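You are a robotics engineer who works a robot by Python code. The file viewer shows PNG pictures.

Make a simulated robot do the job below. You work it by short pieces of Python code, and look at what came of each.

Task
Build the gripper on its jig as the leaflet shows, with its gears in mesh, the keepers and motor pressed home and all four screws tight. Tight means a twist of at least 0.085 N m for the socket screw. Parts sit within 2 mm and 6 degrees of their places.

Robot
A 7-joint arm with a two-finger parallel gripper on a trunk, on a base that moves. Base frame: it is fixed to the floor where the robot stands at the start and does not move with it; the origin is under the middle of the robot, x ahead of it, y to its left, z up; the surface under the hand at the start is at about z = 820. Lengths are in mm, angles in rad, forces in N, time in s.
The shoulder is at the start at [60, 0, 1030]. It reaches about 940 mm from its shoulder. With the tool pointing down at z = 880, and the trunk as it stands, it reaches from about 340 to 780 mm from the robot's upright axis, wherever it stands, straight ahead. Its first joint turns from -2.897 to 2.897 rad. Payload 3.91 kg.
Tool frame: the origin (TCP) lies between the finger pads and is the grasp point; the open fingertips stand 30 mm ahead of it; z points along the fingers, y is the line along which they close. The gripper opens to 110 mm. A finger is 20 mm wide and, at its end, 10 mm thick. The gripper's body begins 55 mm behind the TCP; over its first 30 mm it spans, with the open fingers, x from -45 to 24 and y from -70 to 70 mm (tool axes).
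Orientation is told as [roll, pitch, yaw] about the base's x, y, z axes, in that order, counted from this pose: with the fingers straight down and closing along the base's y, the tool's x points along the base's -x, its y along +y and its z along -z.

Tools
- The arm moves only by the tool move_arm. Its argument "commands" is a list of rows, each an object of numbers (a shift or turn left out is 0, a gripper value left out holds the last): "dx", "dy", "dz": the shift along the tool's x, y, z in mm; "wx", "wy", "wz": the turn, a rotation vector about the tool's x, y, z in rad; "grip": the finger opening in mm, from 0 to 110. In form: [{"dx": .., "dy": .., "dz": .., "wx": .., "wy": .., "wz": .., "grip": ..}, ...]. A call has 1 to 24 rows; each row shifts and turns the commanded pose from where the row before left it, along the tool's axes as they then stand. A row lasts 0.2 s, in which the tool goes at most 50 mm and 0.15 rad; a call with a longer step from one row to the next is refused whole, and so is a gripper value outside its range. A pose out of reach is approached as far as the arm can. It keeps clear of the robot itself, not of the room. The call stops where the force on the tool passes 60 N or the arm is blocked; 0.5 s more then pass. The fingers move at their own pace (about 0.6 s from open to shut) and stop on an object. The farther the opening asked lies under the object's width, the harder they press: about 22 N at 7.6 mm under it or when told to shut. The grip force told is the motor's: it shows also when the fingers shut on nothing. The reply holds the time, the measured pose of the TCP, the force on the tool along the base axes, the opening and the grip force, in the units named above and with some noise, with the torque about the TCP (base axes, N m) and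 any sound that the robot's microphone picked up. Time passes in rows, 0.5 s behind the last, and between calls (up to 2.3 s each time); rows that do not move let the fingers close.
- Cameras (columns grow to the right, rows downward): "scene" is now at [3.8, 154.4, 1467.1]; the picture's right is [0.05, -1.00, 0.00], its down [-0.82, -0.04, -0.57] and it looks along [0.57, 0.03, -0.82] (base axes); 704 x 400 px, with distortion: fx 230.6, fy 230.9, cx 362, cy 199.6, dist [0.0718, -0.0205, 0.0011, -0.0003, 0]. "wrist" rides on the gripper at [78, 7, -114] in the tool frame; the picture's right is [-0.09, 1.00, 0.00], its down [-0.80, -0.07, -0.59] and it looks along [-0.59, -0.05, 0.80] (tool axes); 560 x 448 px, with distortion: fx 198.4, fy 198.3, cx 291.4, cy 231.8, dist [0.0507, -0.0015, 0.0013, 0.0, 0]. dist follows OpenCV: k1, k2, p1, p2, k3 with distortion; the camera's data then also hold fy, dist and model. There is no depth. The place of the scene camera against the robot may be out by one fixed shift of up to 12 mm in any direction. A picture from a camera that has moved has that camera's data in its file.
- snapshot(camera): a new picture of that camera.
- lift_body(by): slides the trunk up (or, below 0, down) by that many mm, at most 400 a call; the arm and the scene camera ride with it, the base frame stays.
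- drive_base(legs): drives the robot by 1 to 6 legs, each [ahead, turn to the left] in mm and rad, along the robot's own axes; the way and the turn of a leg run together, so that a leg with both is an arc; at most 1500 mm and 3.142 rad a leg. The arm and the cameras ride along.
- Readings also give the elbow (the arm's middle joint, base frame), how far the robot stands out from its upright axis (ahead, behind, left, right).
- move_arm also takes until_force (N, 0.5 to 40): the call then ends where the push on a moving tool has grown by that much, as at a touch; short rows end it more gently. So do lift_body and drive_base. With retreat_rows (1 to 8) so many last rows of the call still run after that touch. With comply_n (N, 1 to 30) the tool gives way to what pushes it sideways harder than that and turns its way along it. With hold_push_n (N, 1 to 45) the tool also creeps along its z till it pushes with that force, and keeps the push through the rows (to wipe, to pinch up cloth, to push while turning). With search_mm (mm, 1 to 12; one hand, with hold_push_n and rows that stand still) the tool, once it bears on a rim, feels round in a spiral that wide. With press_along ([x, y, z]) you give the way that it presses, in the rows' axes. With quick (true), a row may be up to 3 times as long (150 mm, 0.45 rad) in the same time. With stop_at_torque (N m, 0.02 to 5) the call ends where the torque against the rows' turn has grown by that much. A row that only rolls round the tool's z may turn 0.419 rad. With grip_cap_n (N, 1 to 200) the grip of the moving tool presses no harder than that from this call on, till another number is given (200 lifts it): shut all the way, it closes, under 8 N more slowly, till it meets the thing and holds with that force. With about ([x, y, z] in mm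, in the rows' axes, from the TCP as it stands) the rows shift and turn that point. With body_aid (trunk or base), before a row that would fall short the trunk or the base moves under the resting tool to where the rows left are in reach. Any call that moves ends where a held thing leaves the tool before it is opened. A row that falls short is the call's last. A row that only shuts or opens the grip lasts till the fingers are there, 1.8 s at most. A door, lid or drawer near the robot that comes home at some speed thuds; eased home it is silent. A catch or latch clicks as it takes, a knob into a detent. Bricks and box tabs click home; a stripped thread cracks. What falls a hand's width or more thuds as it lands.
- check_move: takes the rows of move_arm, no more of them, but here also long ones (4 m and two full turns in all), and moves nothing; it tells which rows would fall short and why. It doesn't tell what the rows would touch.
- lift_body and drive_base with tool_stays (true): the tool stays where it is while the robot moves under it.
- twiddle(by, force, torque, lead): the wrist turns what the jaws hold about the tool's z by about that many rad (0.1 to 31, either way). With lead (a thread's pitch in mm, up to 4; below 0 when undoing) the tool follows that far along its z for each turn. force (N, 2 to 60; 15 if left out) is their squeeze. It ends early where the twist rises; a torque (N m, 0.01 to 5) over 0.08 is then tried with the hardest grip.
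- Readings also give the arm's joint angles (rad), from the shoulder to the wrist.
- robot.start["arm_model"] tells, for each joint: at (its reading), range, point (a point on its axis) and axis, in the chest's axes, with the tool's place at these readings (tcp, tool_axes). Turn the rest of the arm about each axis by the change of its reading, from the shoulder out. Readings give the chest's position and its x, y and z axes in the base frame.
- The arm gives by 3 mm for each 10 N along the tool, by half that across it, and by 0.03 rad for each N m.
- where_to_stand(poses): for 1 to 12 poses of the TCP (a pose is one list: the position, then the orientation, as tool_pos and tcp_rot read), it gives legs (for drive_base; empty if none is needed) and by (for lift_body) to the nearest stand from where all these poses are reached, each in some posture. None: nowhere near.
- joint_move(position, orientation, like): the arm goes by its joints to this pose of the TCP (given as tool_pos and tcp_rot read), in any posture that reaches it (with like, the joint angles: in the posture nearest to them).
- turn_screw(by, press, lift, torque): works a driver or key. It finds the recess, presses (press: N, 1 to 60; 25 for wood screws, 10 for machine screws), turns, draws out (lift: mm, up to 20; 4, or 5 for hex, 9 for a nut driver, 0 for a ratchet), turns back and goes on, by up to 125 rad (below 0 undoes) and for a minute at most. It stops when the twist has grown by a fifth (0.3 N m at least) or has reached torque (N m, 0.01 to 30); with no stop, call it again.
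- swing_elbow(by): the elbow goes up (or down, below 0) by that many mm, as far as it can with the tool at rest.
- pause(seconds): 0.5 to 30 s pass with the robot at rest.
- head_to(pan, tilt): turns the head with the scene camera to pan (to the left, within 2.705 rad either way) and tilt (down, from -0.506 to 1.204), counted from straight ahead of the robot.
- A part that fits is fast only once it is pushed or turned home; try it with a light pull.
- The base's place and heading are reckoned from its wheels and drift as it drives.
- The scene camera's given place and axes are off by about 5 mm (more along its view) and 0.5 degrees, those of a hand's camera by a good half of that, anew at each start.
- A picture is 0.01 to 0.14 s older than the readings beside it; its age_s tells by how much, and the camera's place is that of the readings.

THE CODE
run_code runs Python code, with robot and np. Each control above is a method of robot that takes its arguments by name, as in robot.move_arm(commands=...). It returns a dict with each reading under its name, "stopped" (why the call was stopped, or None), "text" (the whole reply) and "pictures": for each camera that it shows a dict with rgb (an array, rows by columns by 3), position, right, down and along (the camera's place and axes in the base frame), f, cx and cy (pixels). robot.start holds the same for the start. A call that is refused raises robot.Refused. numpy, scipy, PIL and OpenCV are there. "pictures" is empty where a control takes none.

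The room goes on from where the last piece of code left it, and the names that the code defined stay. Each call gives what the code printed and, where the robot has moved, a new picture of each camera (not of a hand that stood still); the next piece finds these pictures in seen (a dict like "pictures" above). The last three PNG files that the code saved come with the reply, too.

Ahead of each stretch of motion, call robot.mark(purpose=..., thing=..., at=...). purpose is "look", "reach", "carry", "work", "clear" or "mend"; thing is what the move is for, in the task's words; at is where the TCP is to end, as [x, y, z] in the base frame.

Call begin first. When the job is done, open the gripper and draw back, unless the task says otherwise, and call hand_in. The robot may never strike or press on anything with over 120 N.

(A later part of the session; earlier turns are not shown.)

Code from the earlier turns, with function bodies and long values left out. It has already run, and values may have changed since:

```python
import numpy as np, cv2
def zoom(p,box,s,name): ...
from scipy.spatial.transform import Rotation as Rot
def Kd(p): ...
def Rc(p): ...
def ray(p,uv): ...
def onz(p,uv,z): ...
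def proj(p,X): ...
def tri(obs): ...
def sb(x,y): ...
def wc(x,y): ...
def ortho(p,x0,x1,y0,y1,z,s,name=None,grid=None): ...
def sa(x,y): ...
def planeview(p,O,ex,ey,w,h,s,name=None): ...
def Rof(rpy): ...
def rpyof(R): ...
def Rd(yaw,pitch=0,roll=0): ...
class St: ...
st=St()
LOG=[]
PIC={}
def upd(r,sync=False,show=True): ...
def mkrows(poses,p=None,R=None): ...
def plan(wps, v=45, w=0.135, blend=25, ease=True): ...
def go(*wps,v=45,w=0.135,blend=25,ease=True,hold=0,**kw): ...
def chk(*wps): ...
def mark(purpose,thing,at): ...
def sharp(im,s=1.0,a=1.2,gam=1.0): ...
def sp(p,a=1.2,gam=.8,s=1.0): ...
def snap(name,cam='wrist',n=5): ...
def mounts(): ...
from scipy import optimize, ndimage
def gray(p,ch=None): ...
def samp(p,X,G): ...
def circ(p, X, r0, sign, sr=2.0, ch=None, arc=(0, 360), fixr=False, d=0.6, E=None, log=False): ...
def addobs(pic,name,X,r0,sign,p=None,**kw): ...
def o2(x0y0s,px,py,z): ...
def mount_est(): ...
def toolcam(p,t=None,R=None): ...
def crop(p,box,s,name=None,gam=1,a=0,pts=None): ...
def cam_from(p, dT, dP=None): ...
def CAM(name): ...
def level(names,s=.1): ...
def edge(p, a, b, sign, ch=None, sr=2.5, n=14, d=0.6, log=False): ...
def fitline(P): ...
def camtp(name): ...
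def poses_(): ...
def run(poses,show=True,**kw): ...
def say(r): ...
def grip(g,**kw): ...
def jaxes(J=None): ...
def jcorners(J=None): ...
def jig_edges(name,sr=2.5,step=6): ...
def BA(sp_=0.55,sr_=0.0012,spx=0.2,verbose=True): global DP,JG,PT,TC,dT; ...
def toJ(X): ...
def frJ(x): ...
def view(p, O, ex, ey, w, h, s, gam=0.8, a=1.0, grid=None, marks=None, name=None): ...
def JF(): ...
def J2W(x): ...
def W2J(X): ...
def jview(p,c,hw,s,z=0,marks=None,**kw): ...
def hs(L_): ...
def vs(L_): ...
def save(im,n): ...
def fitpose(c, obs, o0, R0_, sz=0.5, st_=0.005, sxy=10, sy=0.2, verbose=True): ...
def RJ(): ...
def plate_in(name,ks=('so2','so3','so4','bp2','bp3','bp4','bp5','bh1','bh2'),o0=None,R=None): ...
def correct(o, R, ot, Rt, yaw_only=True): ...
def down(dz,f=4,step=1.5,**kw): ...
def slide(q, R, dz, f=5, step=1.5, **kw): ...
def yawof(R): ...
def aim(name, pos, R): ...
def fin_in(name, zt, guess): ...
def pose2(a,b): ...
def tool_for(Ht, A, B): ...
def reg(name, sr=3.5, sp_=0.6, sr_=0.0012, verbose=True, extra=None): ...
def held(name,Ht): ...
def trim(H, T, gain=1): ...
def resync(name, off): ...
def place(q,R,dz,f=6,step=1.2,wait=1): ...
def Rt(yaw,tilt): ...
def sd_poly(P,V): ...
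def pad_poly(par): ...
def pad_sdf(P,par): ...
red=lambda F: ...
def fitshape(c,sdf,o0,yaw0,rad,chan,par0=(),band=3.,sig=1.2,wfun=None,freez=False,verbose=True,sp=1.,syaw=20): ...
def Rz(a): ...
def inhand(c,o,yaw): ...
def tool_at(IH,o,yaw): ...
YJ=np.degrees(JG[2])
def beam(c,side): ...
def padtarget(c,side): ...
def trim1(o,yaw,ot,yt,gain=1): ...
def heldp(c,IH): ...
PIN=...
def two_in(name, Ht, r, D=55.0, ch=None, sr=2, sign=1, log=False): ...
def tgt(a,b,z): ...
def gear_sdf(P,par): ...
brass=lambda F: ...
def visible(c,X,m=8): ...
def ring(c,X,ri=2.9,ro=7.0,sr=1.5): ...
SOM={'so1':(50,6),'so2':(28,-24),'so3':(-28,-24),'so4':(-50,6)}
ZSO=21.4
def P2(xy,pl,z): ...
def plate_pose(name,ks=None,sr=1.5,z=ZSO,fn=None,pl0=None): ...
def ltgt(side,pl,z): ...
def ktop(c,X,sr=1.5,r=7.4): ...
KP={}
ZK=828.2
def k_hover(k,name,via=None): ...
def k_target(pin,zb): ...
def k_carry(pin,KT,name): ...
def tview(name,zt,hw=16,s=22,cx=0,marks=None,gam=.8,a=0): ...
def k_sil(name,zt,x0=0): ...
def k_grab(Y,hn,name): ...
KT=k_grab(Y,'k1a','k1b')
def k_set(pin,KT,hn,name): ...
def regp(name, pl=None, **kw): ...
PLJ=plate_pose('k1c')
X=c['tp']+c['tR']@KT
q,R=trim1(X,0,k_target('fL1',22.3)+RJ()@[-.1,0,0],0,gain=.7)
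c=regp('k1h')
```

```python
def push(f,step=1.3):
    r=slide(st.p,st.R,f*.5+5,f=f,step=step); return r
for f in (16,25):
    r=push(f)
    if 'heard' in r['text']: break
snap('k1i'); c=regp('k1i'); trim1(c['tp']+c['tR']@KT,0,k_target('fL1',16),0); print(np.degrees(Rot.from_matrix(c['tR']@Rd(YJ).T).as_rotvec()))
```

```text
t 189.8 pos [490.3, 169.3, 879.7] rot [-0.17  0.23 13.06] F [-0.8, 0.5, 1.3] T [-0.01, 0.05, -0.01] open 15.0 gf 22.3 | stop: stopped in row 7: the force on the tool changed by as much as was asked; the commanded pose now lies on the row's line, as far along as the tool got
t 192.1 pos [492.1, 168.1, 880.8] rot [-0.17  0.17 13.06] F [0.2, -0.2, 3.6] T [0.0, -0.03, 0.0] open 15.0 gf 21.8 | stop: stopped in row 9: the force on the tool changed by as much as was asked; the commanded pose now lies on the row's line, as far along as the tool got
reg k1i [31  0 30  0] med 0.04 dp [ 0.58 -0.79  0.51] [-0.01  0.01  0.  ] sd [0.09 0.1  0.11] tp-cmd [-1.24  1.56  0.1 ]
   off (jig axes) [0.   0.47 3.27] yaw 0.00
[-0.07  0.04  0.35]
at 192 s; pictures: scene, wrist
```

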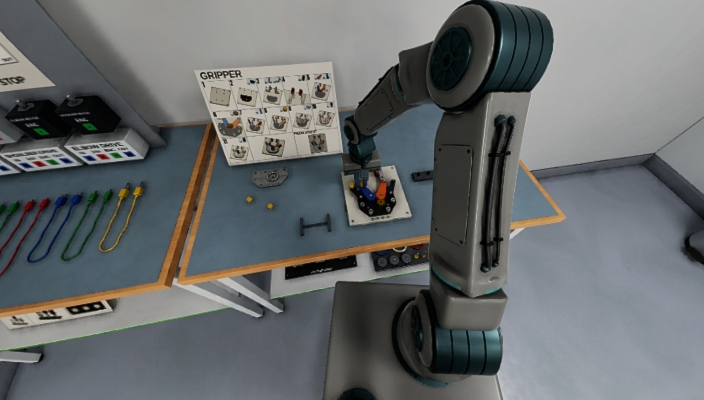

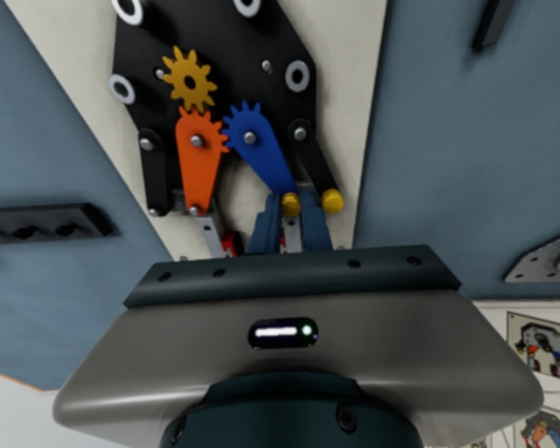

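```python
import inspect
print(st.p, yawof(st.R), KT, KP)
print(st.r['text'])
```

```text
[492.03 168.09 879.7 ] 12.689991353494204 [-0.17  0.05 26.34] {'k1': array([284.7 , 277.5 , 827.99]), 'k2': array([412.6 , 356.03, 827.66]), 'k3': array([406.52, 462.35, 829.5 ]), 'k4': array([426.59, 537.25, 829.5 ])}
t: 192.1
tool_pos: [492.1, 168.1, 880.8]
tcp_rot: [-0.003, 0.003, 0.228]
ft_force: [0.2, -0.2, 3.6]
ft_torque: [0.0, -0.03, 0.0]
opening: 15.0
grasp_force: 21.8
joint angles: [-0.031, 0.564, 0.429, 1.97, -0.363, 0.684, 0.459]
elbow: [293.7, 23.2, 1332.0]
joints allow a turn about the tool's z of: [3.84, -4.014]
trunk travel left (down, up): [-477.0, 133.0]
robot x, y, heading: [-1.6, -0.4, 0.003]
stands out: [552.0, 250.0, 258.0, 258.0]
chest position: [-1.2, 0.3, 1030.9]
chest axes: [[1.0, 0.0, 0.0], [0.0, 1.0, -0.0001], [0.0, 0.0001, 1.0]]
head pan, tilt: [0.052, 0.969]
stopped in row 9: the force on the tool changed by as much as was asked; the commanded pose now lies on the row's line, as far along as the tool got
at 192 s; pictures: none, as the robot has not moved
```

```python
snap('kk1'); c=reg('kk1')
X=c['tp']+c['tR']@KT
trim1(X,0,k_target('fL1',16),0)
from PIL import Image
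im=Image.fromarray(PIC['kk1']['rgb']).resize((1120,896),Image.LANCZOS); im.save('/tmp/a.png')
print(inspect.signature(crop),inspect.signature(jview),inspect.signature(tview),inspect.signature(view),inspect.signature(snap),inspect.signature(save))
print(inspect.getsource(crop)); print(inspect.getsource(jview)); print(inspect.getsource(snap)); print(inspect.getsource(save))
```

```text
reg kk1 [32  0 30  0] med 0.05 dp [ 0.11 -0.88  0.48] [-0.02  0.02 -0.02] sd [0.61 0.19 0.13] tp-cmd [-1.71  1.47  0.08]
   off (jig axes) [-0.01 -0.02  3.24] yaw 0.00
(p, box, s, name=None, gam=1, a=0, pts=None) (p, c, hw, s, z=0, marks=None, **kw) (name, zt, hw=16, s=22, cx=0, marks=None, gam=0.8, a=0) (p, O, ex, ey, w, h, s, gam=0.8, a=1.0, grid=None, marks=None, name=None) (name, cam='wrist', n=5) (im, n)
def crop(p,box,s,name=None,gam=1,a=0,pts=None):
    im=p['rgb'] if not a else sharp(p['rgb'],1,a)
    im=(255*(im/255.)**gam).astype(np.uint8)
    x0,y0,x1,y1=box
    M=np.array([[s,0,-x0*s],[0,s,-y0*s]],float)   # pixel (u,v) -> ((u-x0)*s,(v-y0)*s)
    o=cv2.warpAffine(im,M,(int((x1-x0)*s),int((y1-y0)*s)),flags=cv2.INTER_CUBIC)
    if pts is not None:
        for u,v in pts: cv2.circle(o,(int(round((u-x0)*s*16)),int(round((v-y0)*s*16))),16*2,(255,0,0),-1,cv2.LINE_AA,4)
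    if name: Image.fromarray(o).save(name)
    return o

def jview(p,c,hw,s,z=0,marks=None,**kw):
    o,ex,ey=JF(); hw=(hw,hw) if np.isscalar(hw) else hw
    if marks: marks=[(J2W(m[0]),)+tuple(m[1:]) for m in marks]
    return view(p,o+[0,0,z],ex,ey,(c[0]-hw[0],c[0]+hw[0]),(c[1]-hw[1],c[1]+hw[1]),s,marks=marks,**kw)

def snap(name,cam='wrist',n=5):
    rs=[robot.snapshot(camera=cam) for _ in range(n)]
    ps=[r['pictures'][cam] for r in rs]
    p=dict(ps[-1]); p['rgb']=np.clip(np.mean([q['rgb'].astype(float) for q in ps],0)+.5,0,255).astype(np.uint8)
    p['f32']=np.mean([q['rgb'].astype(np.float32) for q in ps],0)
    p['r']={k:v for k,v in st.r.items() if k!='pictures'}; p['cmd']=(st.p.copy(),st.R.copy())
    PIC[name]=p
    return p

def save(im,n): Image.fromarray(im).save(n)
at 192 s; pictures: a.png
```

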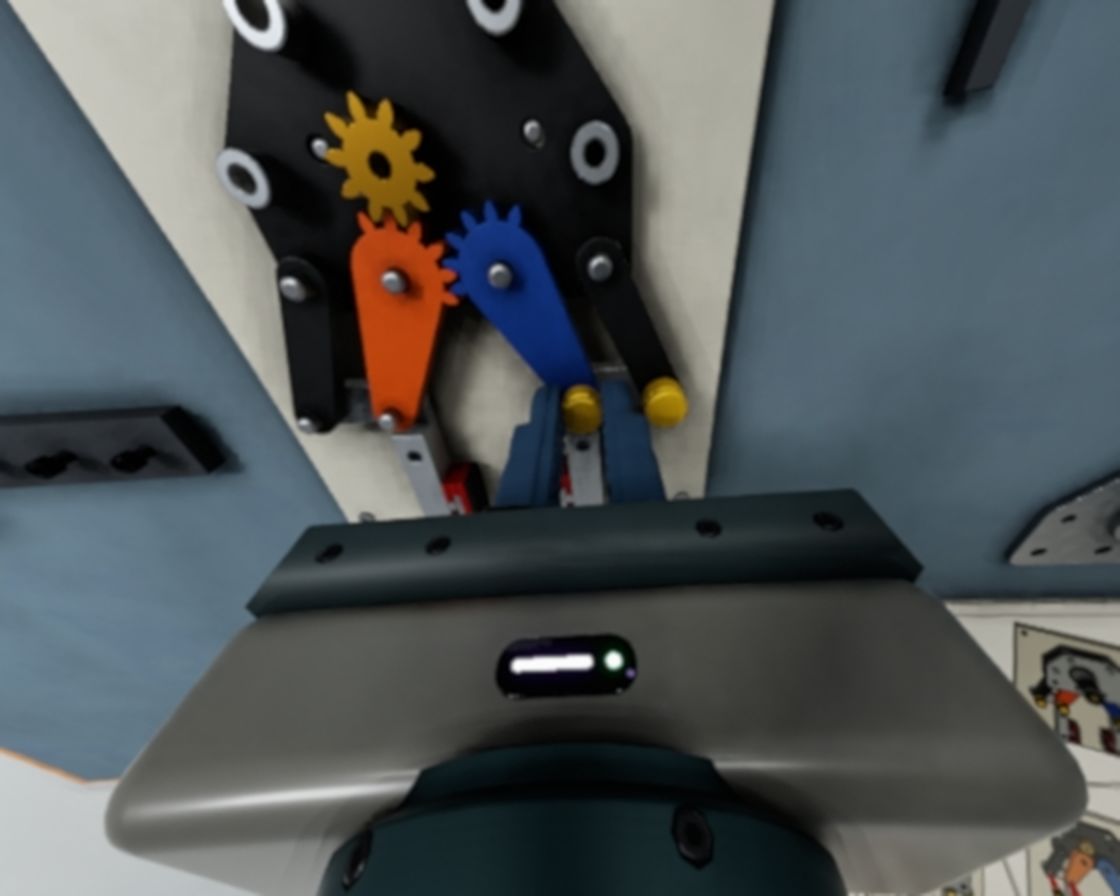

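```python
mark('mend','keeper',st.p)
q=st.p.copy(); R=st.R.copy()
r=run([(q+[0,0,z],R,None) for z in (3,7,11,13)])
r=place(st.p,R,19,f=8,step=1.3,wait=0)
snap('kk2'); c=reg('kk2'); X=c['tp']+c['tR']@KT; trim1(X,0,k_target('fL1',16),0)
```

```text
t 193.3 pos [490.6, 170.5, 891.1] rot [-0.17  0.23 13.06] F [-1.0, 0.5, 0.0] T [0.0, 0.0, 0.03] open 15.0 gf 22.0 | stop: None
t 196.6 pos [489.4, 169.6, 880.0] rot [-0.17  0.23 13.06] F [0.2, 0.1, 0.8] T [0.03, -0.02, 0.01] open 15.0 gf 22.4 | stop: stopped in row 14: the force on the tool changed by as much as was asked; the commanded pose now lies on the row's line, as far along as the tool got
reg kk2 [32  0 29  0] med 0.03 dp [-0.02  0.1  -0.22] [0.01 0.01 0.02] sd [0.59 0.18 0.12] tp-cmd [-2.11  1.59 -0.32]
   off (jig axes) [-0.19 -0.44  3.14] yaw 0.00
at 197 s; pictures: scene, wrist
```

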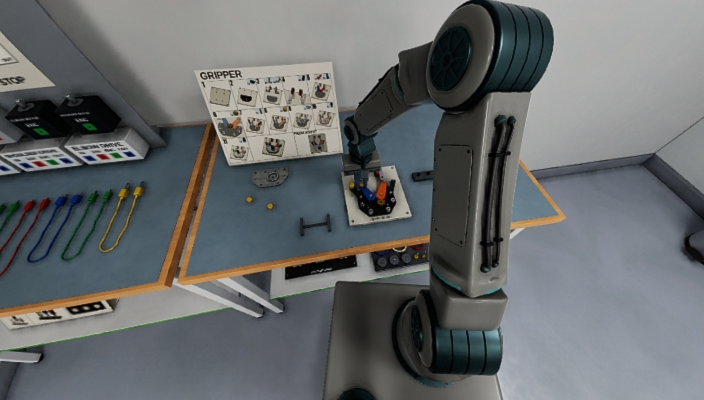

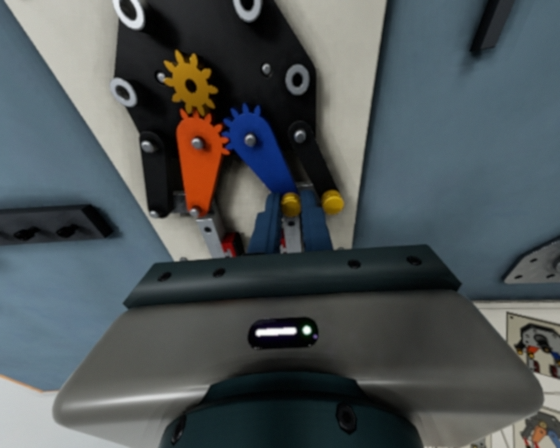

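```python
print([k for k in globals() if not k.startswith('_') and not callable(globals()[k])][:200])
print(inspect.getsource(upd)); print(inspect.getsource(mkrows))
mark('work','keeper',st.p-[0,0,1])
r=robot.move_arm(commands=[{}]*6,hold_push_n=15)
upd(r,show=False); say(r); print(st.p, st.mp)
```

```text
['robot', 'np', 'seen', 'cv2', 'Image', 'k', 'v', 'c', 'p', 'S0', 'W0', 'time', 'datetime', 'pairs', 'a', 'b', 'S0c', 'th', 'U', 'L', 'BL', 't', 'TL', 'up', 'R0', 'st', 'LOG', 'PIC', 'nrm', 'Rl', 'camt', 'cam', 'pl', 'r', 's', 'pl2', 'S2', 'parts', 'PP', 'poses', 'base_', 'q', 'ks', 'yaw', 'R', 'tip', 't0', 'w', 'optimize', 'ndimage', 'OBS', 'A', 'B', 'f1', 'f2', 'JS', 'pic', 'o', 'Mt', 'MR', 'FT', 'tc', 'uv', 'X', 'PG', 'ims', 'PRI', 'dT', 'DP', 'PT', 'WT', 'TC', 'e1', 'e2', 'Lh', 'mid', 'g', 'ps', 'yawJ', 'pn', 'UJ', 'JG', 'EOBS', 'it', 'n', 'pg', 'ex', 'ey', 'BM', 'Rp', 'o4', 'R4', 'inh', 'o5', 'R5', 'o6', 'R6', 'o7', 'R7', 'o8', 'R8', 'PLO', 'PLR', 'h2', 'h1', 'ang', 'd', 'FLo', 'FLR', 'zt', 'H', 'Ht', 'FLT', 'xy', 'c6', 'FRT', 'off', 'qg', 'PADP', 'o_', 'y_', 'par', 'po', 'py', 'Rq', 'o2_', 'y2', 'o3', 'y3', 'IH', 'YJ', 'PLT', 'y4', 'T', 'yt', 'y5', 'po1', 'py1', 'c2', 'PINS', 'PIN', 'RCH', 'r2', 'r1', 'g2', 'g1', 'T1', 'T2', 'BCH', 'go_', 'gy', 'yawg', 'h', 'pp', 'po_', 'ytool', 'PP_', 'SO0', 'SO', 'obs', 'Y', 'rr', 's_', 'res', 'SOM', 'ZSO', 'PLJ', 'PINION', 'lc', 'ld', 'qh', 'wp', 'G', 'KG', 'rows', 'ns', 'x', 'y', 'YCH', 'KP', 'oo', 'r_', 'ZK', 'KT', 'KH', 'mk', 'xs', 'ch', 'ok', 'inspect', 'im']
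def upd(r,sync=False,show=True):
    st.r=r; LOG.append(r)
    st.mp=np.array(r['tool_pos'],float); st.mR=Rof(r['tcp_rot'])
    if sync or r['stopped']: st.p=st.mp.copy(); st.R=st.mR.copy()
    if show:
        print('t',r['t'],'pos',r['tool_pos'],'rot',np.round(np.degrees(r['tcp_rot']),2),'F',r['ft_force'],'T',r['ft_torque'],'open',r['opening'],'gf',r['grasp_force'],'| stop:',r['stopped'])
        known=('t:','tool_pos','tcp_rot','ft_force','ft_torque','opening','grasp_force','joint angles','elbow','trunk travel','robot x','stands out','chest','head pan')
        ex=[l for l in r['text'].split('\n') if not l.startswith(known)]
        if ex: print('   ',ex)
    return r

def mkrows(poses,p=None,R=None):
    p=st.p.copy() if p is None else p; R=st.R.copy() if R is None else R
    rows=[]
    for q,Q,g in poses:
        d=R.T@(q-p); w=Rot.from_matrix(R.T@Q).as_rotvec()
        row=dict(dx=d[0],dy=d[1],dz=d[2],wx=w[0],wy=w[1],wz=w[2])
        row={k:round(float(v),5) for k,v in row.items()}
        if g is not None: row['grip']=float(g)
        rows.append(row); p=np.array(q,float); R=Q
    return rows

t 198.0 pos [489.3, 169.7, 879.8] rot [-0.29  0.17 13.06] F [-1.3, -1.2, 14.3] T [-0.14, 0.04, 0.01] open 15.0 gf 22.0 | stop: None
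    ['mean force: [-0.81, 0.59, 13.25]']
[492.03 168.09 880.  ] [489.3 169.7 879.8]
at 198 s; pictures: scene, wrist
```

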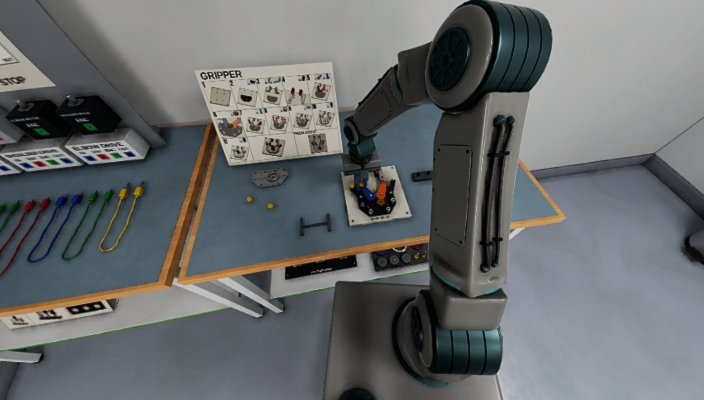

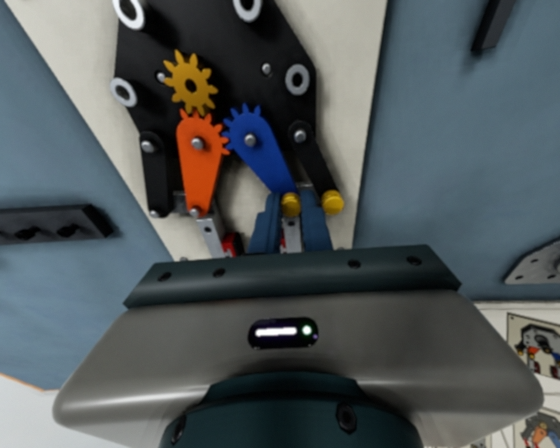

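```python
print(len(LOG))
for i,r in enumerate(LOG):
    hs_=[l for l in r['text'].split('\n') if 'heard' in l]
    if hs_ or i>len(LOG)-26:
        print(i,r['t'],r['tool_pos'],np.round(np.degrees(r['tcp_rot']),2),r['ft_force'],r['ft_torque'],r['opening'],r['grasp_force'],(r['stopped'] or '')[:45],hs_)
```

```text
94
69 145.4 [489.9, 651.9, 853.3] [   0.06   25.15 -173.38] [-0.3, 0.2, 0.3] [0.01, -0.04, -0.01] 15.2 21.6  []
70 150.1 [476.2, 194.9, 891.9] [-0.17 25.44 36.44] [0.1, 0.3, 0.1] [-0.02, -0.01, -0.01] 15.2 21.8  []
71 153.9 [476.2, 195.4, 872.8] [-0.06 25.38 35.92] [0.4, -0.3, 0.8] [0.0, -0.02, -0.03] 15.2 22.2 stopped in row 17: the force on the tool chan []
72 154.7 [475.1, 195.7, 872.3] [-0.06 25.38 35.92] [-0.2, -0.6, -0.1] [-0.01, -0.01, 0.02] 19.4 0.1  []
73 156.8 [409.1, 358.2, 881.6] [-0.23  0.23 12.89] [0.8, 0.0, 0.6] [-0.02, 0.03, 0.01] 32.5 0.0  []
74 158.2 [414.1, 355.3, 850.4] [-0.17  0.23 12.55] [-0.4, -0.4, -0.1] [0.01, 0.02, 0.03] 14.8 22.0  []
75 160.2 [484.0, 201.3, 891.1] [-0.11  0.17 13.01] [-0.4, 0.0, 0.7] [-0.01, -0.02, 0.0] 14.8 22.3  []
76 162.7 [483.6, 200.2, 879.7] [ 0.    0.17 13.01] [0.1, 0.1, 1.0] [0.04, -0.01, -0.02] 14.8 22.2 stopped in row 10: the force on the tool chan []
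77 166.3 [483.3, 200.5, 880.8] [ 0.    0.06 13.01] [1.5, -0.3, 4.0] [0.02, -0.02, 0.0] 14.8 21.9 stopped in row 16: the force on the tool chan []
78 169.1 [483.7, 202.6, 880.1] [-0.34  0.11 13.12] [-1.0, -0.1, 4.4] [0.03, 0.05, 0.02] 14.8 22.3 stopped in row 11: the force on the tool chan ['heard: snap']
79 170.0 [483.7, 202.7, 880.2] [-0.34  0.11 13.18] [-0.4, 0.1, 0.1] [0.02, -0.01, -0.01] 20.9 0.1  []
80 172.1 [281.3, 278.9, 880.5] [-0.06 -0.11 13.01] [-0.9, -0.2, 0.1] [0.01, 0.02, 0.03] 31.9 0.1  []
81 173.6 [286.2, 276.3, 849.8] [-0.11  0.   12.49] [-0.4, -0.2, -0.3] [0.0, 0.01, 0.02] 15.0 21.7  []
82 176.0 [490.6, 167.9, 890.6] [-0.11 -0.06 13.01] [-0.2, -0.4, -0.4] [-0.01, -0.01, 0.01] 15.0 21.7  []
83 179.0 [491.2, 170.0, 880.9] [-0.11 -0.06 13.01] [-0.2, -1.0, 1.5] [-0.03, 0.01, 0.02] 15.0 22.0 stopped in row 13: the force on the tool chan ['heard: snap']
84 182.1 [491.3, 170.5, 880.0] [-0.23 -0.17 13.12] [-0.9, -1.0, 3.4] [-0.07, 0.09, -0.01] 15.0 21.6 stopped in row 13: the force on the tool chan ['heard: pop']
85 182.5 [491.4, 169.1, 880.9] [-0.17 -0.29 13.12] [0.1, -0.5, 0.3] [-0.04, 0.0, 0.01] 15.0 21.7  []
86 184.4 [490.9, 169.3, 880.8] [-0.17  0.23 13.06] [0.3, -0.8, 0.8] [0.0, -0.02, -0.03] 15.0 21.5 stopped in row 7: the force on the tool chang []
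87 185.9 [492.4, 170.7, 883.0] [-0.17  0.23 13.06] [0.3, 0.1, 0.1] [0.0, 0.0, -0.03] 15.0 22.3  []
88 187.8 [490.4, 169.6, 879.7] [-0.17  0.17 13.06] [0.3, -0.3, 0.2] [-0.02, -0.04, -0.02] 15.0 22.2 stopped in row 7: the force on the tool chang []
89 189.8 [490.3, 169.3, 879.7] [-0.17  0.23 13.06] [-0.8, 0.5, 1.3] [-0.01, 0.05, -0.01] 15.0 22.3 stopped in row 7: the force on the tool chang []
90 192.1 [492.1, 168.1, 880.8] [-0.17  0.17 13.06] [0.2, -0.2, 3.6] [0.0, -0.03, 0.0] 15.0 21.8 stopped in row 9: the force on the tool chang []
91 193.3 [490.6, 170.5, 891.1] [-0.17  0.23 13.06] [-1.0, 0.5, 0.0] [0.0, 0.0, 0.03] 15.0 22.0  []
92 196.6 [489.4, 169.6, 880.0] [-0.17  0.23 13.06] [0.2, 0.1, 0.8] [0.03, -0.02, 0.01] 15.0 22.4 stopped in row 14: the force on the tool chan []
93 198.0 [489.3, 169.7, 879.8] [-0.29  0.17 13.06] [-1.3, -1.2, 14.3] [-0.14, 0.04, 0.01] 15.0 22.0  []
at 198 s; pictures: none, as the robot has not moved
```

```python
snap('kk3',n=10)
print(list(PIC)[-22:])
names=list(PIC)[-13:]
ims=[]
for n in names:
    o=crop(PIC[n],(272,180,352,228),5,gam=.75,a=.6); o=o.copy(); cv2.putText(o,n+' t%.0f'%PIC[n]['r']['t'],(4,16),0,.55,(255,255,255),1); ims.append(o)
while len(ims)%3: ims.append(ims[-1]*0)
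save(np.vstack([np.hstack(ims[i:i+3]) for i in range(0,len(ims),3)]),'/tmp/a.png')
```

```text
['m4', 'm5', 'm6', 'k2a', 'k2b', 'k2c', 'k2d', 'k2e', 'k2f', 'k2g', 'k1a', 'k1b', 'k1c', 'k1d', 'k1e', 'k1f', 'k1g', 'k1h', 'k1i', 'kk1', 'kk2', 'kk3']
at 198 s; pictures: a.png
```

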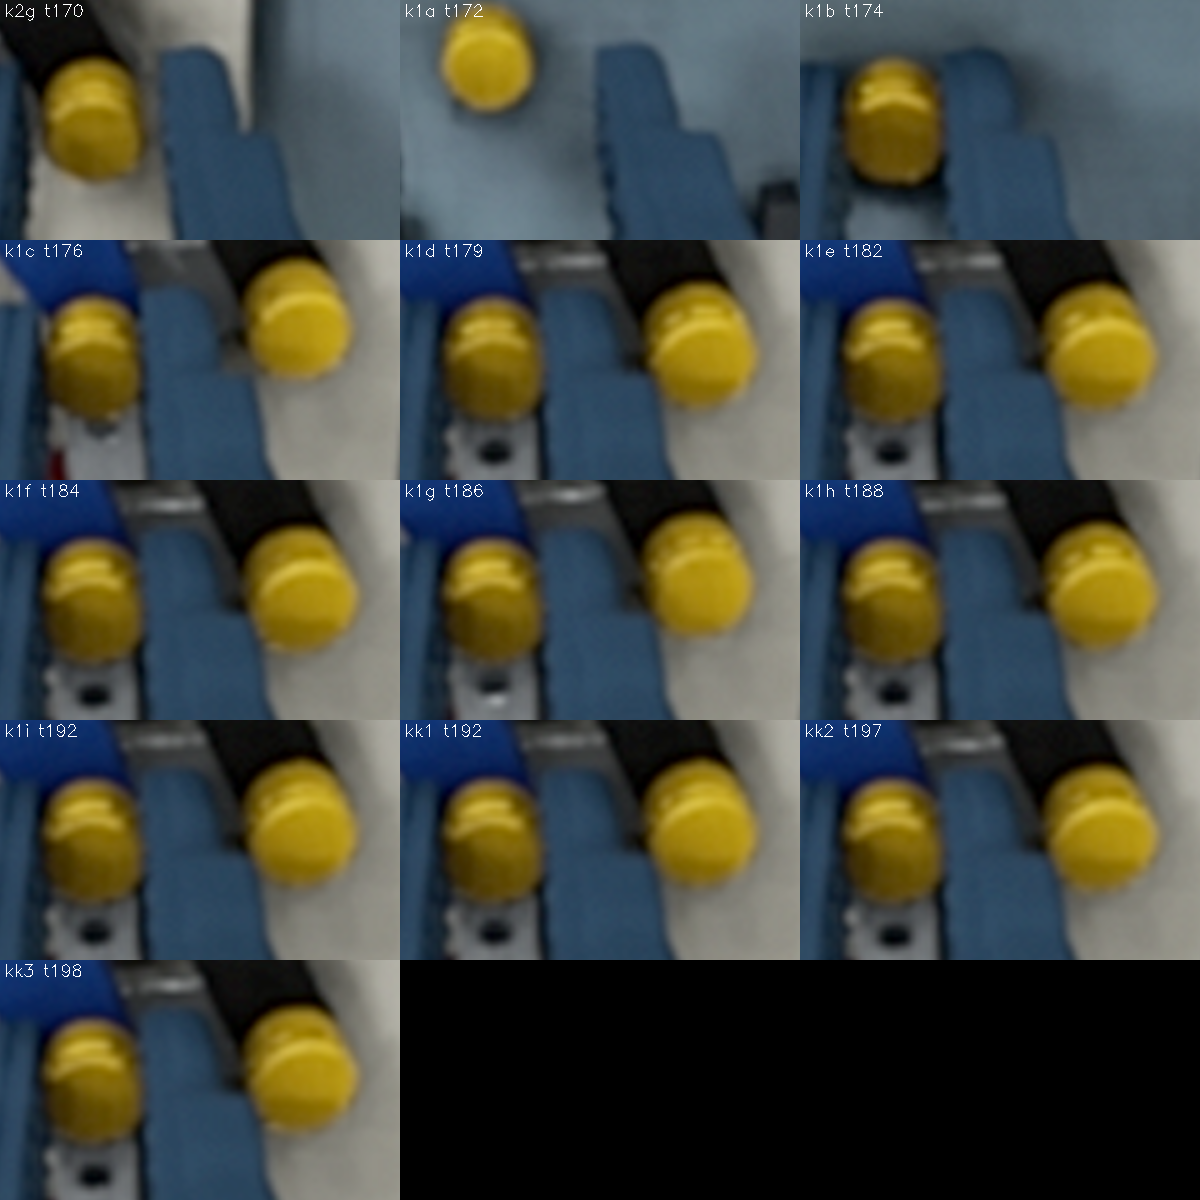

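```python
def shift(a,b,box,ch=0):
    x0,y0,x1,y1=box
    A=PIC[a]['f32'][...,ch].astype(float); B=PIC[b]['f32'][...,ch].astype(float)
    Bs=ndimage.spline_filter(B)
    yy,xx=np.mgrid[y0:y1,x0:x1]; T=A[y0:y1,x0:x1]
    def res(p):
        v=ndimage.map_coordinates(Bs,[yy+p[1],xx+p[0]],prefilter=False); return (v*p[2]+p[3]-T).ravel()
    s=optimize.least_squares(res,[0,0,1,0],loss='soft_l1',f_scale=4); return s.x[:2]
for n in ['k1e','k1f','k1g','k1h','k1i','kk1','kk2','kk3']:
    print(n,'keeper1',shift('k1d',n,(318,186,346,217)).round(2),'beam hole',shift('k1d',n,(286,218,296,228)).round(2),'held',shift('k1d',n,(279,190,302,218)).round(2),'blue',shift('k1d',n,(240,130,275,165),2).round(2),'beam',shift('k1d',n,(296,180,320,190),0).round(2))
```

```text
k1e keeper1 [-0.32  0.3 ] beam hole [-0.57  0.04] held [-0.22  0.23] blue [-0.72  0.1 ] beam [-0.45  0.09]
k1f keeper1 [0.05 0.7 ] beam hole [-0.14  0.61] held [-0.31  0.16] blue [0.27 0.99] beam [-0.15  0.6 ]
k1g keeper1 [-0.51 -1.8 ] beam hole [-0.39 -2.07] held [-0.32  0.01] blue [ 0.57 -1.51] beam [-0.21 -1.34]
k1h keeper1 [-0.16  0.08] beam hole [-0.17  0.17] held [-0.3   0.15] blue [0.41 0.32] beam [0.05 0.1 ]
k1i keeper1 [-0.13 -0.42] beam hole [-0.01  0.03] held [-0.28  0.17] blue [ 0.18 -0.53] beam [ 0.17 -0.14]
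kk1 keeper1 [-0.13 -0.43] beam hole [-0.01  0.02] held [-0.28  0.17] blue [ 0.18 -0.54] beam [ 0.17 -0.14]
kk2 keeper1 [-0.09  0.53] beam hole [-0.03  0.71] held [-0.29  0.17] blue [0.68 1.86] beam [-0.27  0.45]
kk3 keeper1 [-0.12  0.55] beam hole [-0.04  0.67] held [-0.3   0.19] blue [0.63 1.92] beam [-0.31  0.6 ]
at 198 s; pictures: none, as the robot has not moved
```

```python
mark('work','keeper',st.p-[0,0,1])
r=slide(st.p,st.R,17,f=23,step=1.5)
snap('kk4'); c=reg('kk4'); X=c['tp']+c['tR']@KT; trim1(X,0,k_target('fL1',16),0)
```

```text
t 200.2 pos [490.8, 169.3, 880.7] rot [-0.17  0.17 13.06] F [-0.8, -0.2, 3.2] T [-0.02, 0.05, 0.0] open 15.0 gf 22.2 | stop: stopped in row 8: the force on the tool changed by as much as was asked; the commanded pose now lies on the row's line, as far along as the tool got
reg kk4 [31  0 30  0] med 0.04 dp [ 0.09 -0.53 -0.63] [-0.01  0.04 -0.  ] sd [0.6  0.19 0.12] tp-cmd [-1.12  1.58 -0.15]
   off (jig axes) [-0.01  0.54  3.31] yaw 0.00
at 200 s; pictures: scene, wrist
```

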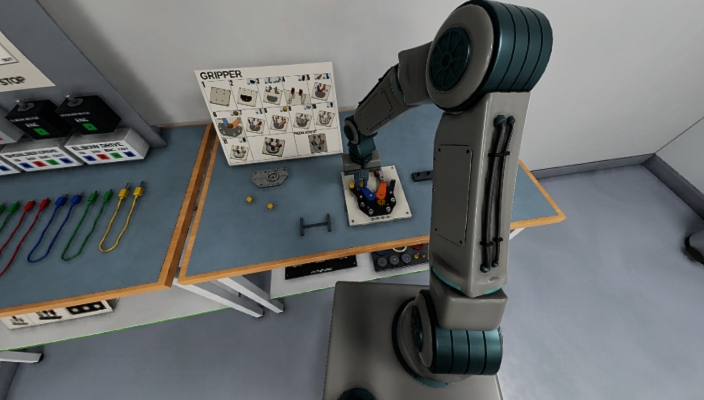

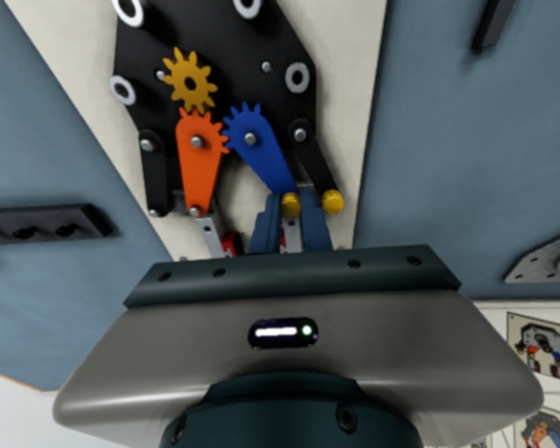

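```python
print([(n,np.round(CAM(n)['position']).tolist(),PIC[n]['rgb'].shape[1]) for n in PIC if PIC[n]['rgb'].shape[1]==560])
```

```text
[('leaf1', [464.0, 423.0, 1000.0], 560), ('leaf2', [587.0, 375.0, 1080.0], 560), ('jig1', [416.0, 121.0, 1037.0], 560), ('w0', [272.0, 235.0, 1201.0], 560), ('base1', [623.0, 14.0, 1043.0], 560), ('base2', [622.0, -13.0, 989.0], 560), ('base3', [624.0, -12.0, 963.0], 560), ('base4', [623.0, -11.0, 965.0], 560), ('base5', [623.0, -11.0, 1011.0], 560), ('jig2', [414.0, 192.0, 996.0], 560), ('jig3', [412.0, 191.0, 982.0], 560), ('jig4', [414.0, 191.0, 976.0], 560), ('jig5', [414.0, 191.0, 976.0], 560), ('jig6', [414.0, 190.0, 976.0], 560), ('fl1', [798.0, 152.0, 1008.0], 560), ('fl2', [797.0, 151.0, 971.0], 560), ('fl3', [797.0, 153.0, 1006.0], 560), ('fl4', [440.0, 165.0, 991.0], 560), ('fl5', [441.0, 164.0, 988.0], 560), ('fl6', [442.0, 164.0, 984.0], 560), ('fl7', [443.0, 165.0, 984.0], 560), ('fr1', [328.0, 509.0, 1015.0], 560), ('fr2', [338.0, 513.0, 972.0], 560), ('fr3', [460.0, 89.0, 994.0], 560), ('fr4', [457.0, 89.0, 983.0], 560), ('fr5', [457.0, 89.0, 983.0], 560), ('p1', [811.0, 204.0, 1024.0], 560), ('p2', [818.0, 216.0, 985.0], 560), ('p3', [818.0, 216.0, 985.0], 560), ('p4', [548.0, 187.0, 1017.0], 560), ('p5', [547.0, 186.0, 1015.0], 560), ('p6', [547.0, 185.0, 1015.0], 560), ('p7', [548.0, 187.0, 999.0], 560), ('p8', [548.0, 188.0, 999.0], 560), ('q1', [530.0, 387.0, 1023.0], 560), ('q2', [543.0, 374.0, 985.0], 560), ('q3', [553.0, 99.0, 1021.0], 560), ('q4', [550.0, 99.0, 1017.0], 560), ('q5', [551.0, 99.0, 1000.0], 560), ('q6', [551.0, 100.0, 999.0], 560), ('o1', [365.0, -155.0, 1007.0], 560), ('o2', [369.0, -157.0, 966.0], 560), ('o3', [369.0, -157.0, 966.0], 560), ('o4', [406.0, 118.0, 1006.0], 560), ('o5', [408.0,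 117.0, 985.0], 560), ('o6', [408.0, 117.0, 985.0], 560), ('b1', [374.0, 426.0, 1005.0], 560), ('b2', [376.0, 426.0, 964.0], 560), ('b3', [405.0, 113.0, 1006.0], 560), ('b4', [404.0, 115.0, 985.0], 560), ('b5', [404.0, 115.0, 985.0], 560), ('g1', [450.0, 296.0, 1002.0], 560), ('g2', [455.0, 292.0, 966.0], 560), ('g3', [347.0, 81.0, 997.0], 560), ('g4', [346.0, 84.0, 990.0], 560), ('g5', [346.0, 84.0, 986.0], 560), ('g6', [345.0, 84.0, 986.0], 560), ('l1', [471.0, -135.0, 1001.0], 560), ('l2', [471.0, -138.0, 967.0], 560), ('l3', [422.0, 85.0, 1006.0], 560), ('l4', [421.0, 86.0, 986.0], 560), ('l5', [421.0, 86.0, 986.0], 560), ('m1', [492.0, 644.0, 1017.0], 560), ('m2', [514.0, 647.0, 990.0], 560), ('m3', [513.0, 648.0, 989.0], 560), ('m4', [455.0, 190.0, 1028.0], 560), ('m5', [455.0, 190.0, 1009.0], 560), ('m6', [454.0, 190.0, 1009.0], 560), ('k2a', [333.0, 347.0, 994.0], 560), ('k2b', [337.0, 347.0, 964.0], 560), ('k2c', [406.0, 191.0, 1006.0], 560), ('k2d', [406.0, 191.0, 994.0], 560), ('k2e', [407.0, 191.0, 994.0], 560), ('k2f', [406.0, 192.0, 994.0], 560), ('k2g', [406.0, 192.0, 994.0], 560), ('k1a', [206.0, 269.0, 994.0], 560), ('k1b', [210.0, 268.0, 965.0], 560), ('k1c', [413.0, 158.0, 1004.0], 560), ('k1d', [413.0, 160.0, 994.0], 560), ('k1e', [413.0, 160.0, 993.0], 560), ('k1f', [413.0, 159.0, 994.0], 560), ('k1g', [414.0, 160.0, 997.0], 560), ('k1h', [414.0, 160.0, 994.0], 560), ('k1i', [414.0, 159.0, 994.0], 560), ('kk1', [414.0, 159.0, 994.0], 560), ('kk2', [413.0, 160.0, 994.0], 560), ('kk3', [412.0, 160.0, 995.0], 560), ('kk4', [414.0, 159.0, 994.0], 560)]
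at 200 s; pictures: none, as the robot has not moved
```

```python
ims=[]
for n in ['fl4','fl7','p8','q6','l5','m6','k2c','g3']:
    c=CAM(n); row=[]
    for pin in (['fL2','fL1'] if n in('fl4','fl7','p8','m6') else ['fR1','fR2']):
        pts=np.array([proj(c,J2W([*PIN[pin],z])) for z in (10,15,20,25,30)]); u,v=pts[2]
        o=crop(PIC[n],(int(u)-15,int(v)-15,int(u)+15,int(v)+15),10,gam=.7,a=.7,pts=pts).copy(); cv2.putText(o,n+' '+pin,(4,16),0,.55,(0,255,0),1); row.append(o)
    ims.append(np.hstack(row))
save(np.vstack([np.hstack(ims[i:i+2]) for i in range(0,8,2)]),'/tmp/a.png')
save(np.hstack([crop(PIC[n],(0,0,560,448),1.5) for n in ('leaf1','leaf2')]),'/tmp/b.png')
```

```text
at 200 s; pictures: a.png, b.png
```

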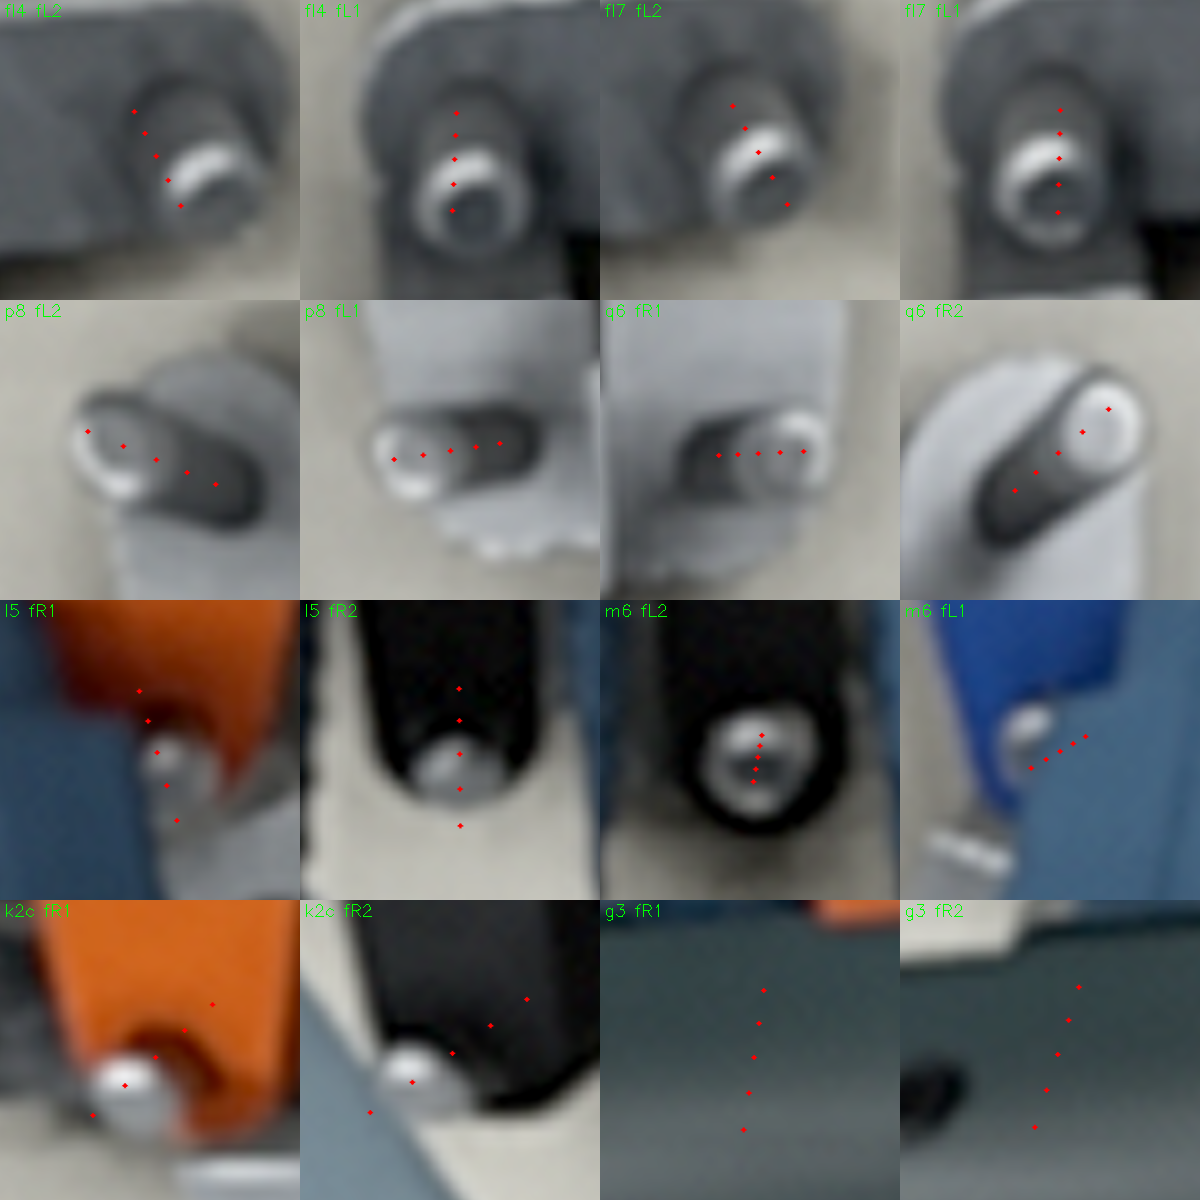

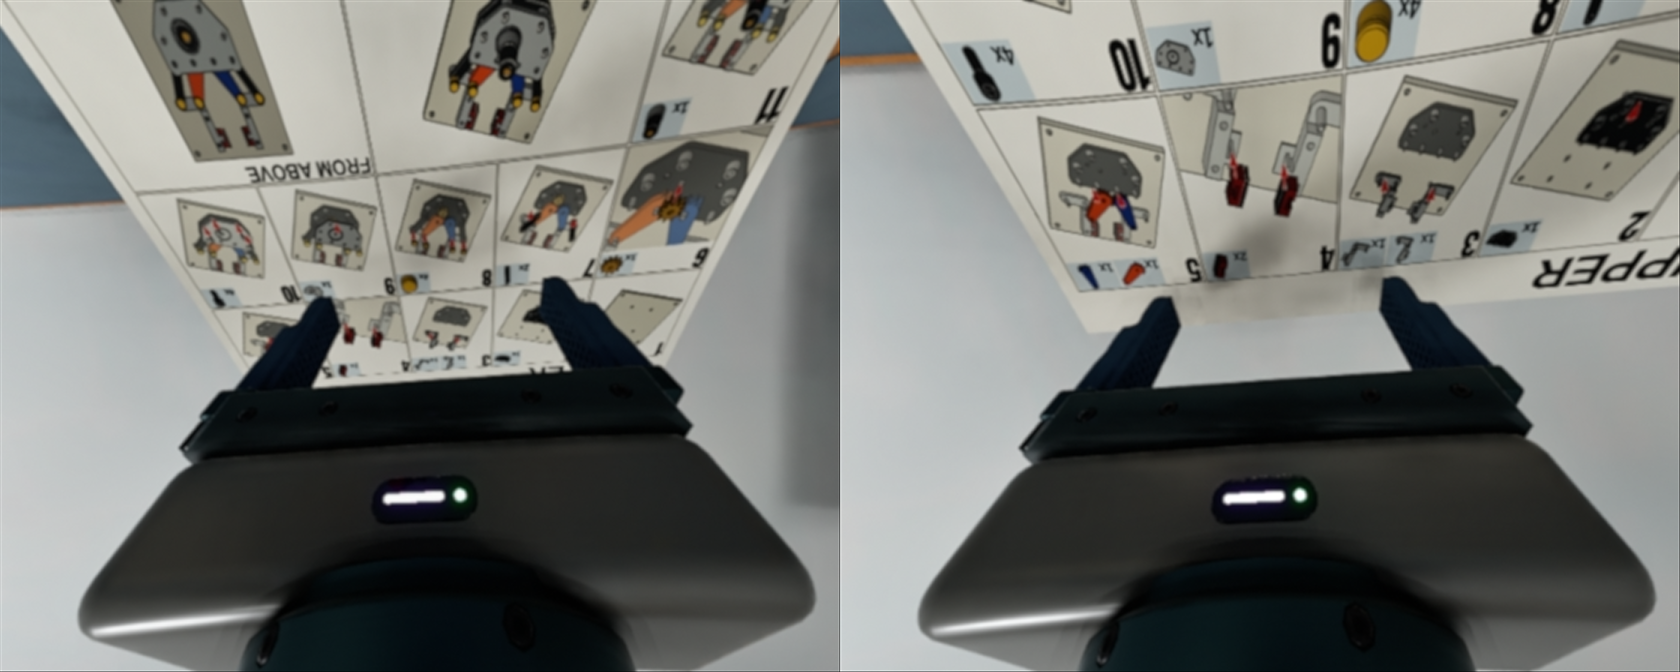

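```python
q=st.p.copy(); R=st.R.copy()
mark('work','keeper',q+[0,0,10])
r=run([(q,R,21),(q+[0,0,4],R,21),(q+[0,0,11],R,21),(q+[0,0,15],R,21),(q+[0,0,15],R,0)])
snap('kk5')
r=slide(st.p,R,12,f=12,step=1.3)
snap('kk6'); c=reg('kk6'); print(W2J(c['tp']))
```

```text
t 202.2 pos [490.9, 169.3, 894.4] rot [-0.17  0.23 13.06] F [0.5, 0.8, 0.1] T [0.02, -0.03, 0.01] open 0.3 gf 16.9 | stop: None
t 204.2 pos [490.1, 169.8, 891.8] rot [-0.17  0.23 13.06] F [-0.4, 0.6, 1.3] T [-0.02, 0.0, -0.01] open 0.3 gf 16.8 | stop: stopped in row 7: the force on the tool changed by as much as was asked; the commanded pose now lies on the row's line, as far along as the tool got
    ['heard: snap']
reg kk6 [34 16 32  0] med 0.05 dp [-0.85  0.12 -0.16] [ 0.05  0.13 -0.06] sd [0.25 0.16 0.13] tp-cmd [-2.52  0.91  0.5 ]
[-39.47  24.53  63.61]
at 204 s; pictures: scene, wrist
```

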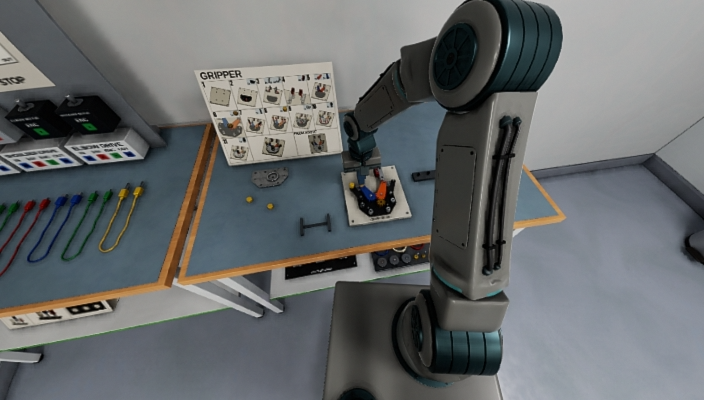

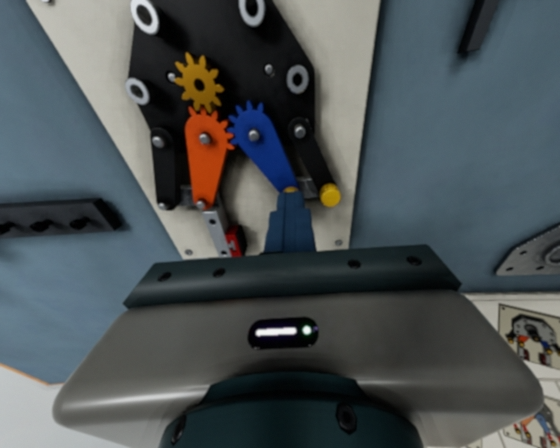

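```python
def k_grab(Y,hn,name,zg=854.3):
    q,R=aim(hn,np.r_[Y[:2],zg],Rd(YJ))
    run(plan([(q,R,26)],v=20)+[(q,R,None),(q,R,0)])
    snap(name); c=CAM(name); z=np.mean([c['tp'][2],st.r['tool_pos'][2]]); print('z',c['tp'][2],st.r['tool_pos'][2],st.p[2])
    T=k_sil(name,z-824.15); print('in hand',T); return T
Y=k_hover('k3','k3a')
print(np.round(Y-KP['k3'],1))
save(crop(PIC['k3a'],(230,140,350,260),7,pts=[proj(CAM('k3a'),Y)]),'/tmp/a.png')
```

```text
t 206.7 pos [405.2, 465.3, 880.1] rot [-0.17  0.23 12.95] F [0.4, -0.1, -0.1] T [0.0, -0.01, -0.01] open 32.0 gf 0.1 | stop: None
[408.24 462.54 828.2 ] 8.096869446157967 5.53864313865451 [-1.59  1.75 -0.56]
[ 1.7  0.2 -1.3]
at 207 s; pictures: scene, wrist, a.png
```

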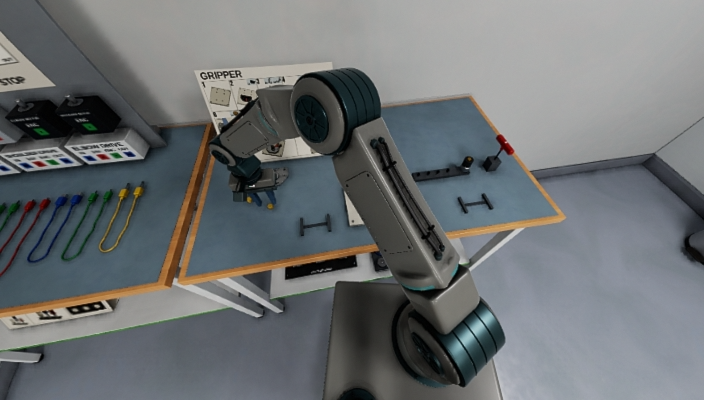

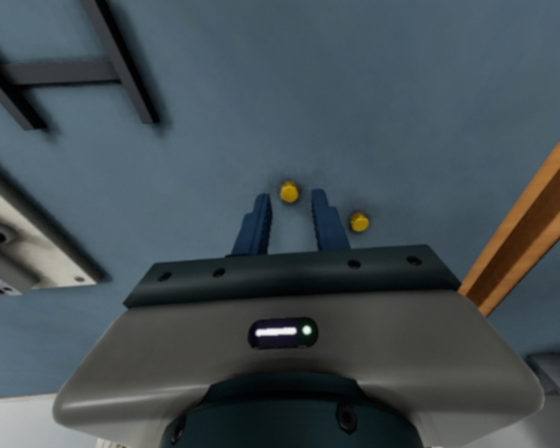

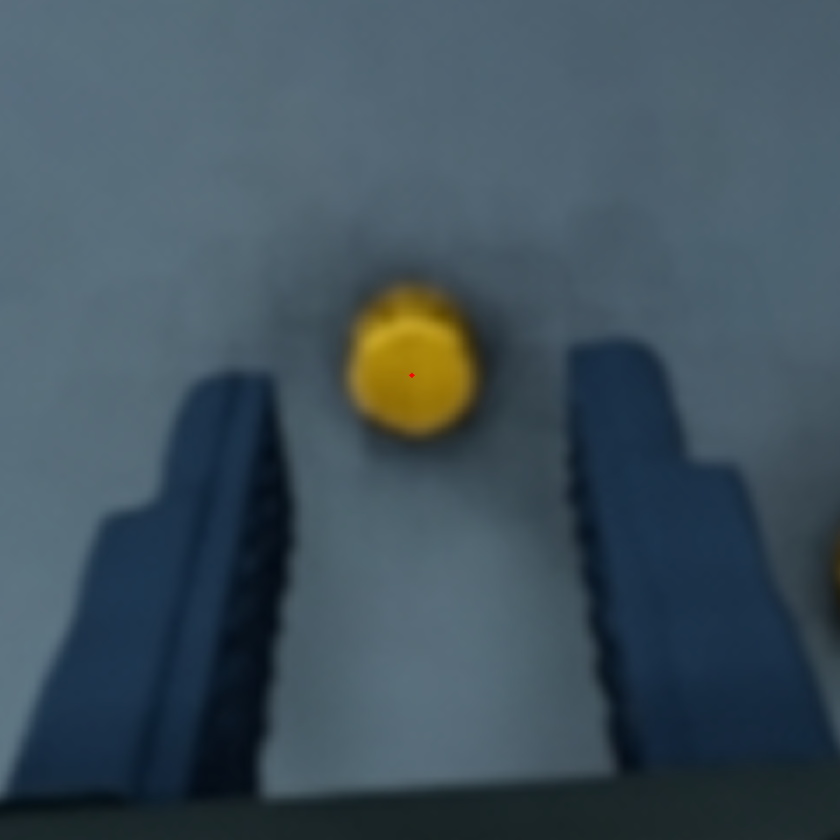

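```python
c=CAM('k3a'); Y4,_,_=ktop(c,np.r_[KP['k4'][:2],ZK],sr=4); print(Y4); KP['k4']=Y4
KT=k_grab(Y,'k3a','k3b',853.8)
c=k_carry('fR1',KT,'k3c')
X=c['tp']+c['tR']@KT; trim1(X,0,k_target('fR1',29.5),0)
save(jview(c,(55,25),(32,22),16,z=27,marks=[([*PIN['fR1'],27],3.5),([*PIN['fR2'],27],3.5)],gam=.7),'/tmp/a.png')
```

```text
[431.86 538.   828.2 ]
t 208.1 pos [407.0, 461.4, 854.0] rot [-0.23  0.23 12.66] F [-0.3, -0.6, -0.6] T [-0.01, -0.01, 0.02] open 15.1 gf 21.7 | stop: None
    ['mean force: [0.03, 0.01, -0.01]']
z 853.6317622248501 854.0 854.3552030620344
   silhouette -13.5 8.8 len 22.3
in hand [-2.35  0.05 29.67]
t 211.4 pos [504.3, 90.9, 895.3] rot [-0.17  0.17 13.18] F [0.4, 0.6, -0.1] T [0.0, 0.0, -0.02] open 15.1 gf 21.8 | stop: None
    ['mean force: [-0.04, -0.02, -0.33]']
reg k3c [31 11 28  0] med 0.05 dp [1.02 0.03 0.42] [ 0.1   0.   -0.06] sd [0.27 0.28 0.17] tp-cmd [-1.61  1.02  0.13]
   silhouette -13.3 7.95 len 21.25
[-2.67  0.05 29.67] [-2.35  0.05 29.67]
   off (jig axes) [ 0.59 -0.27  1.92] yaw 0.00
at 211 s; pictures: scene, wrist, a.png
```

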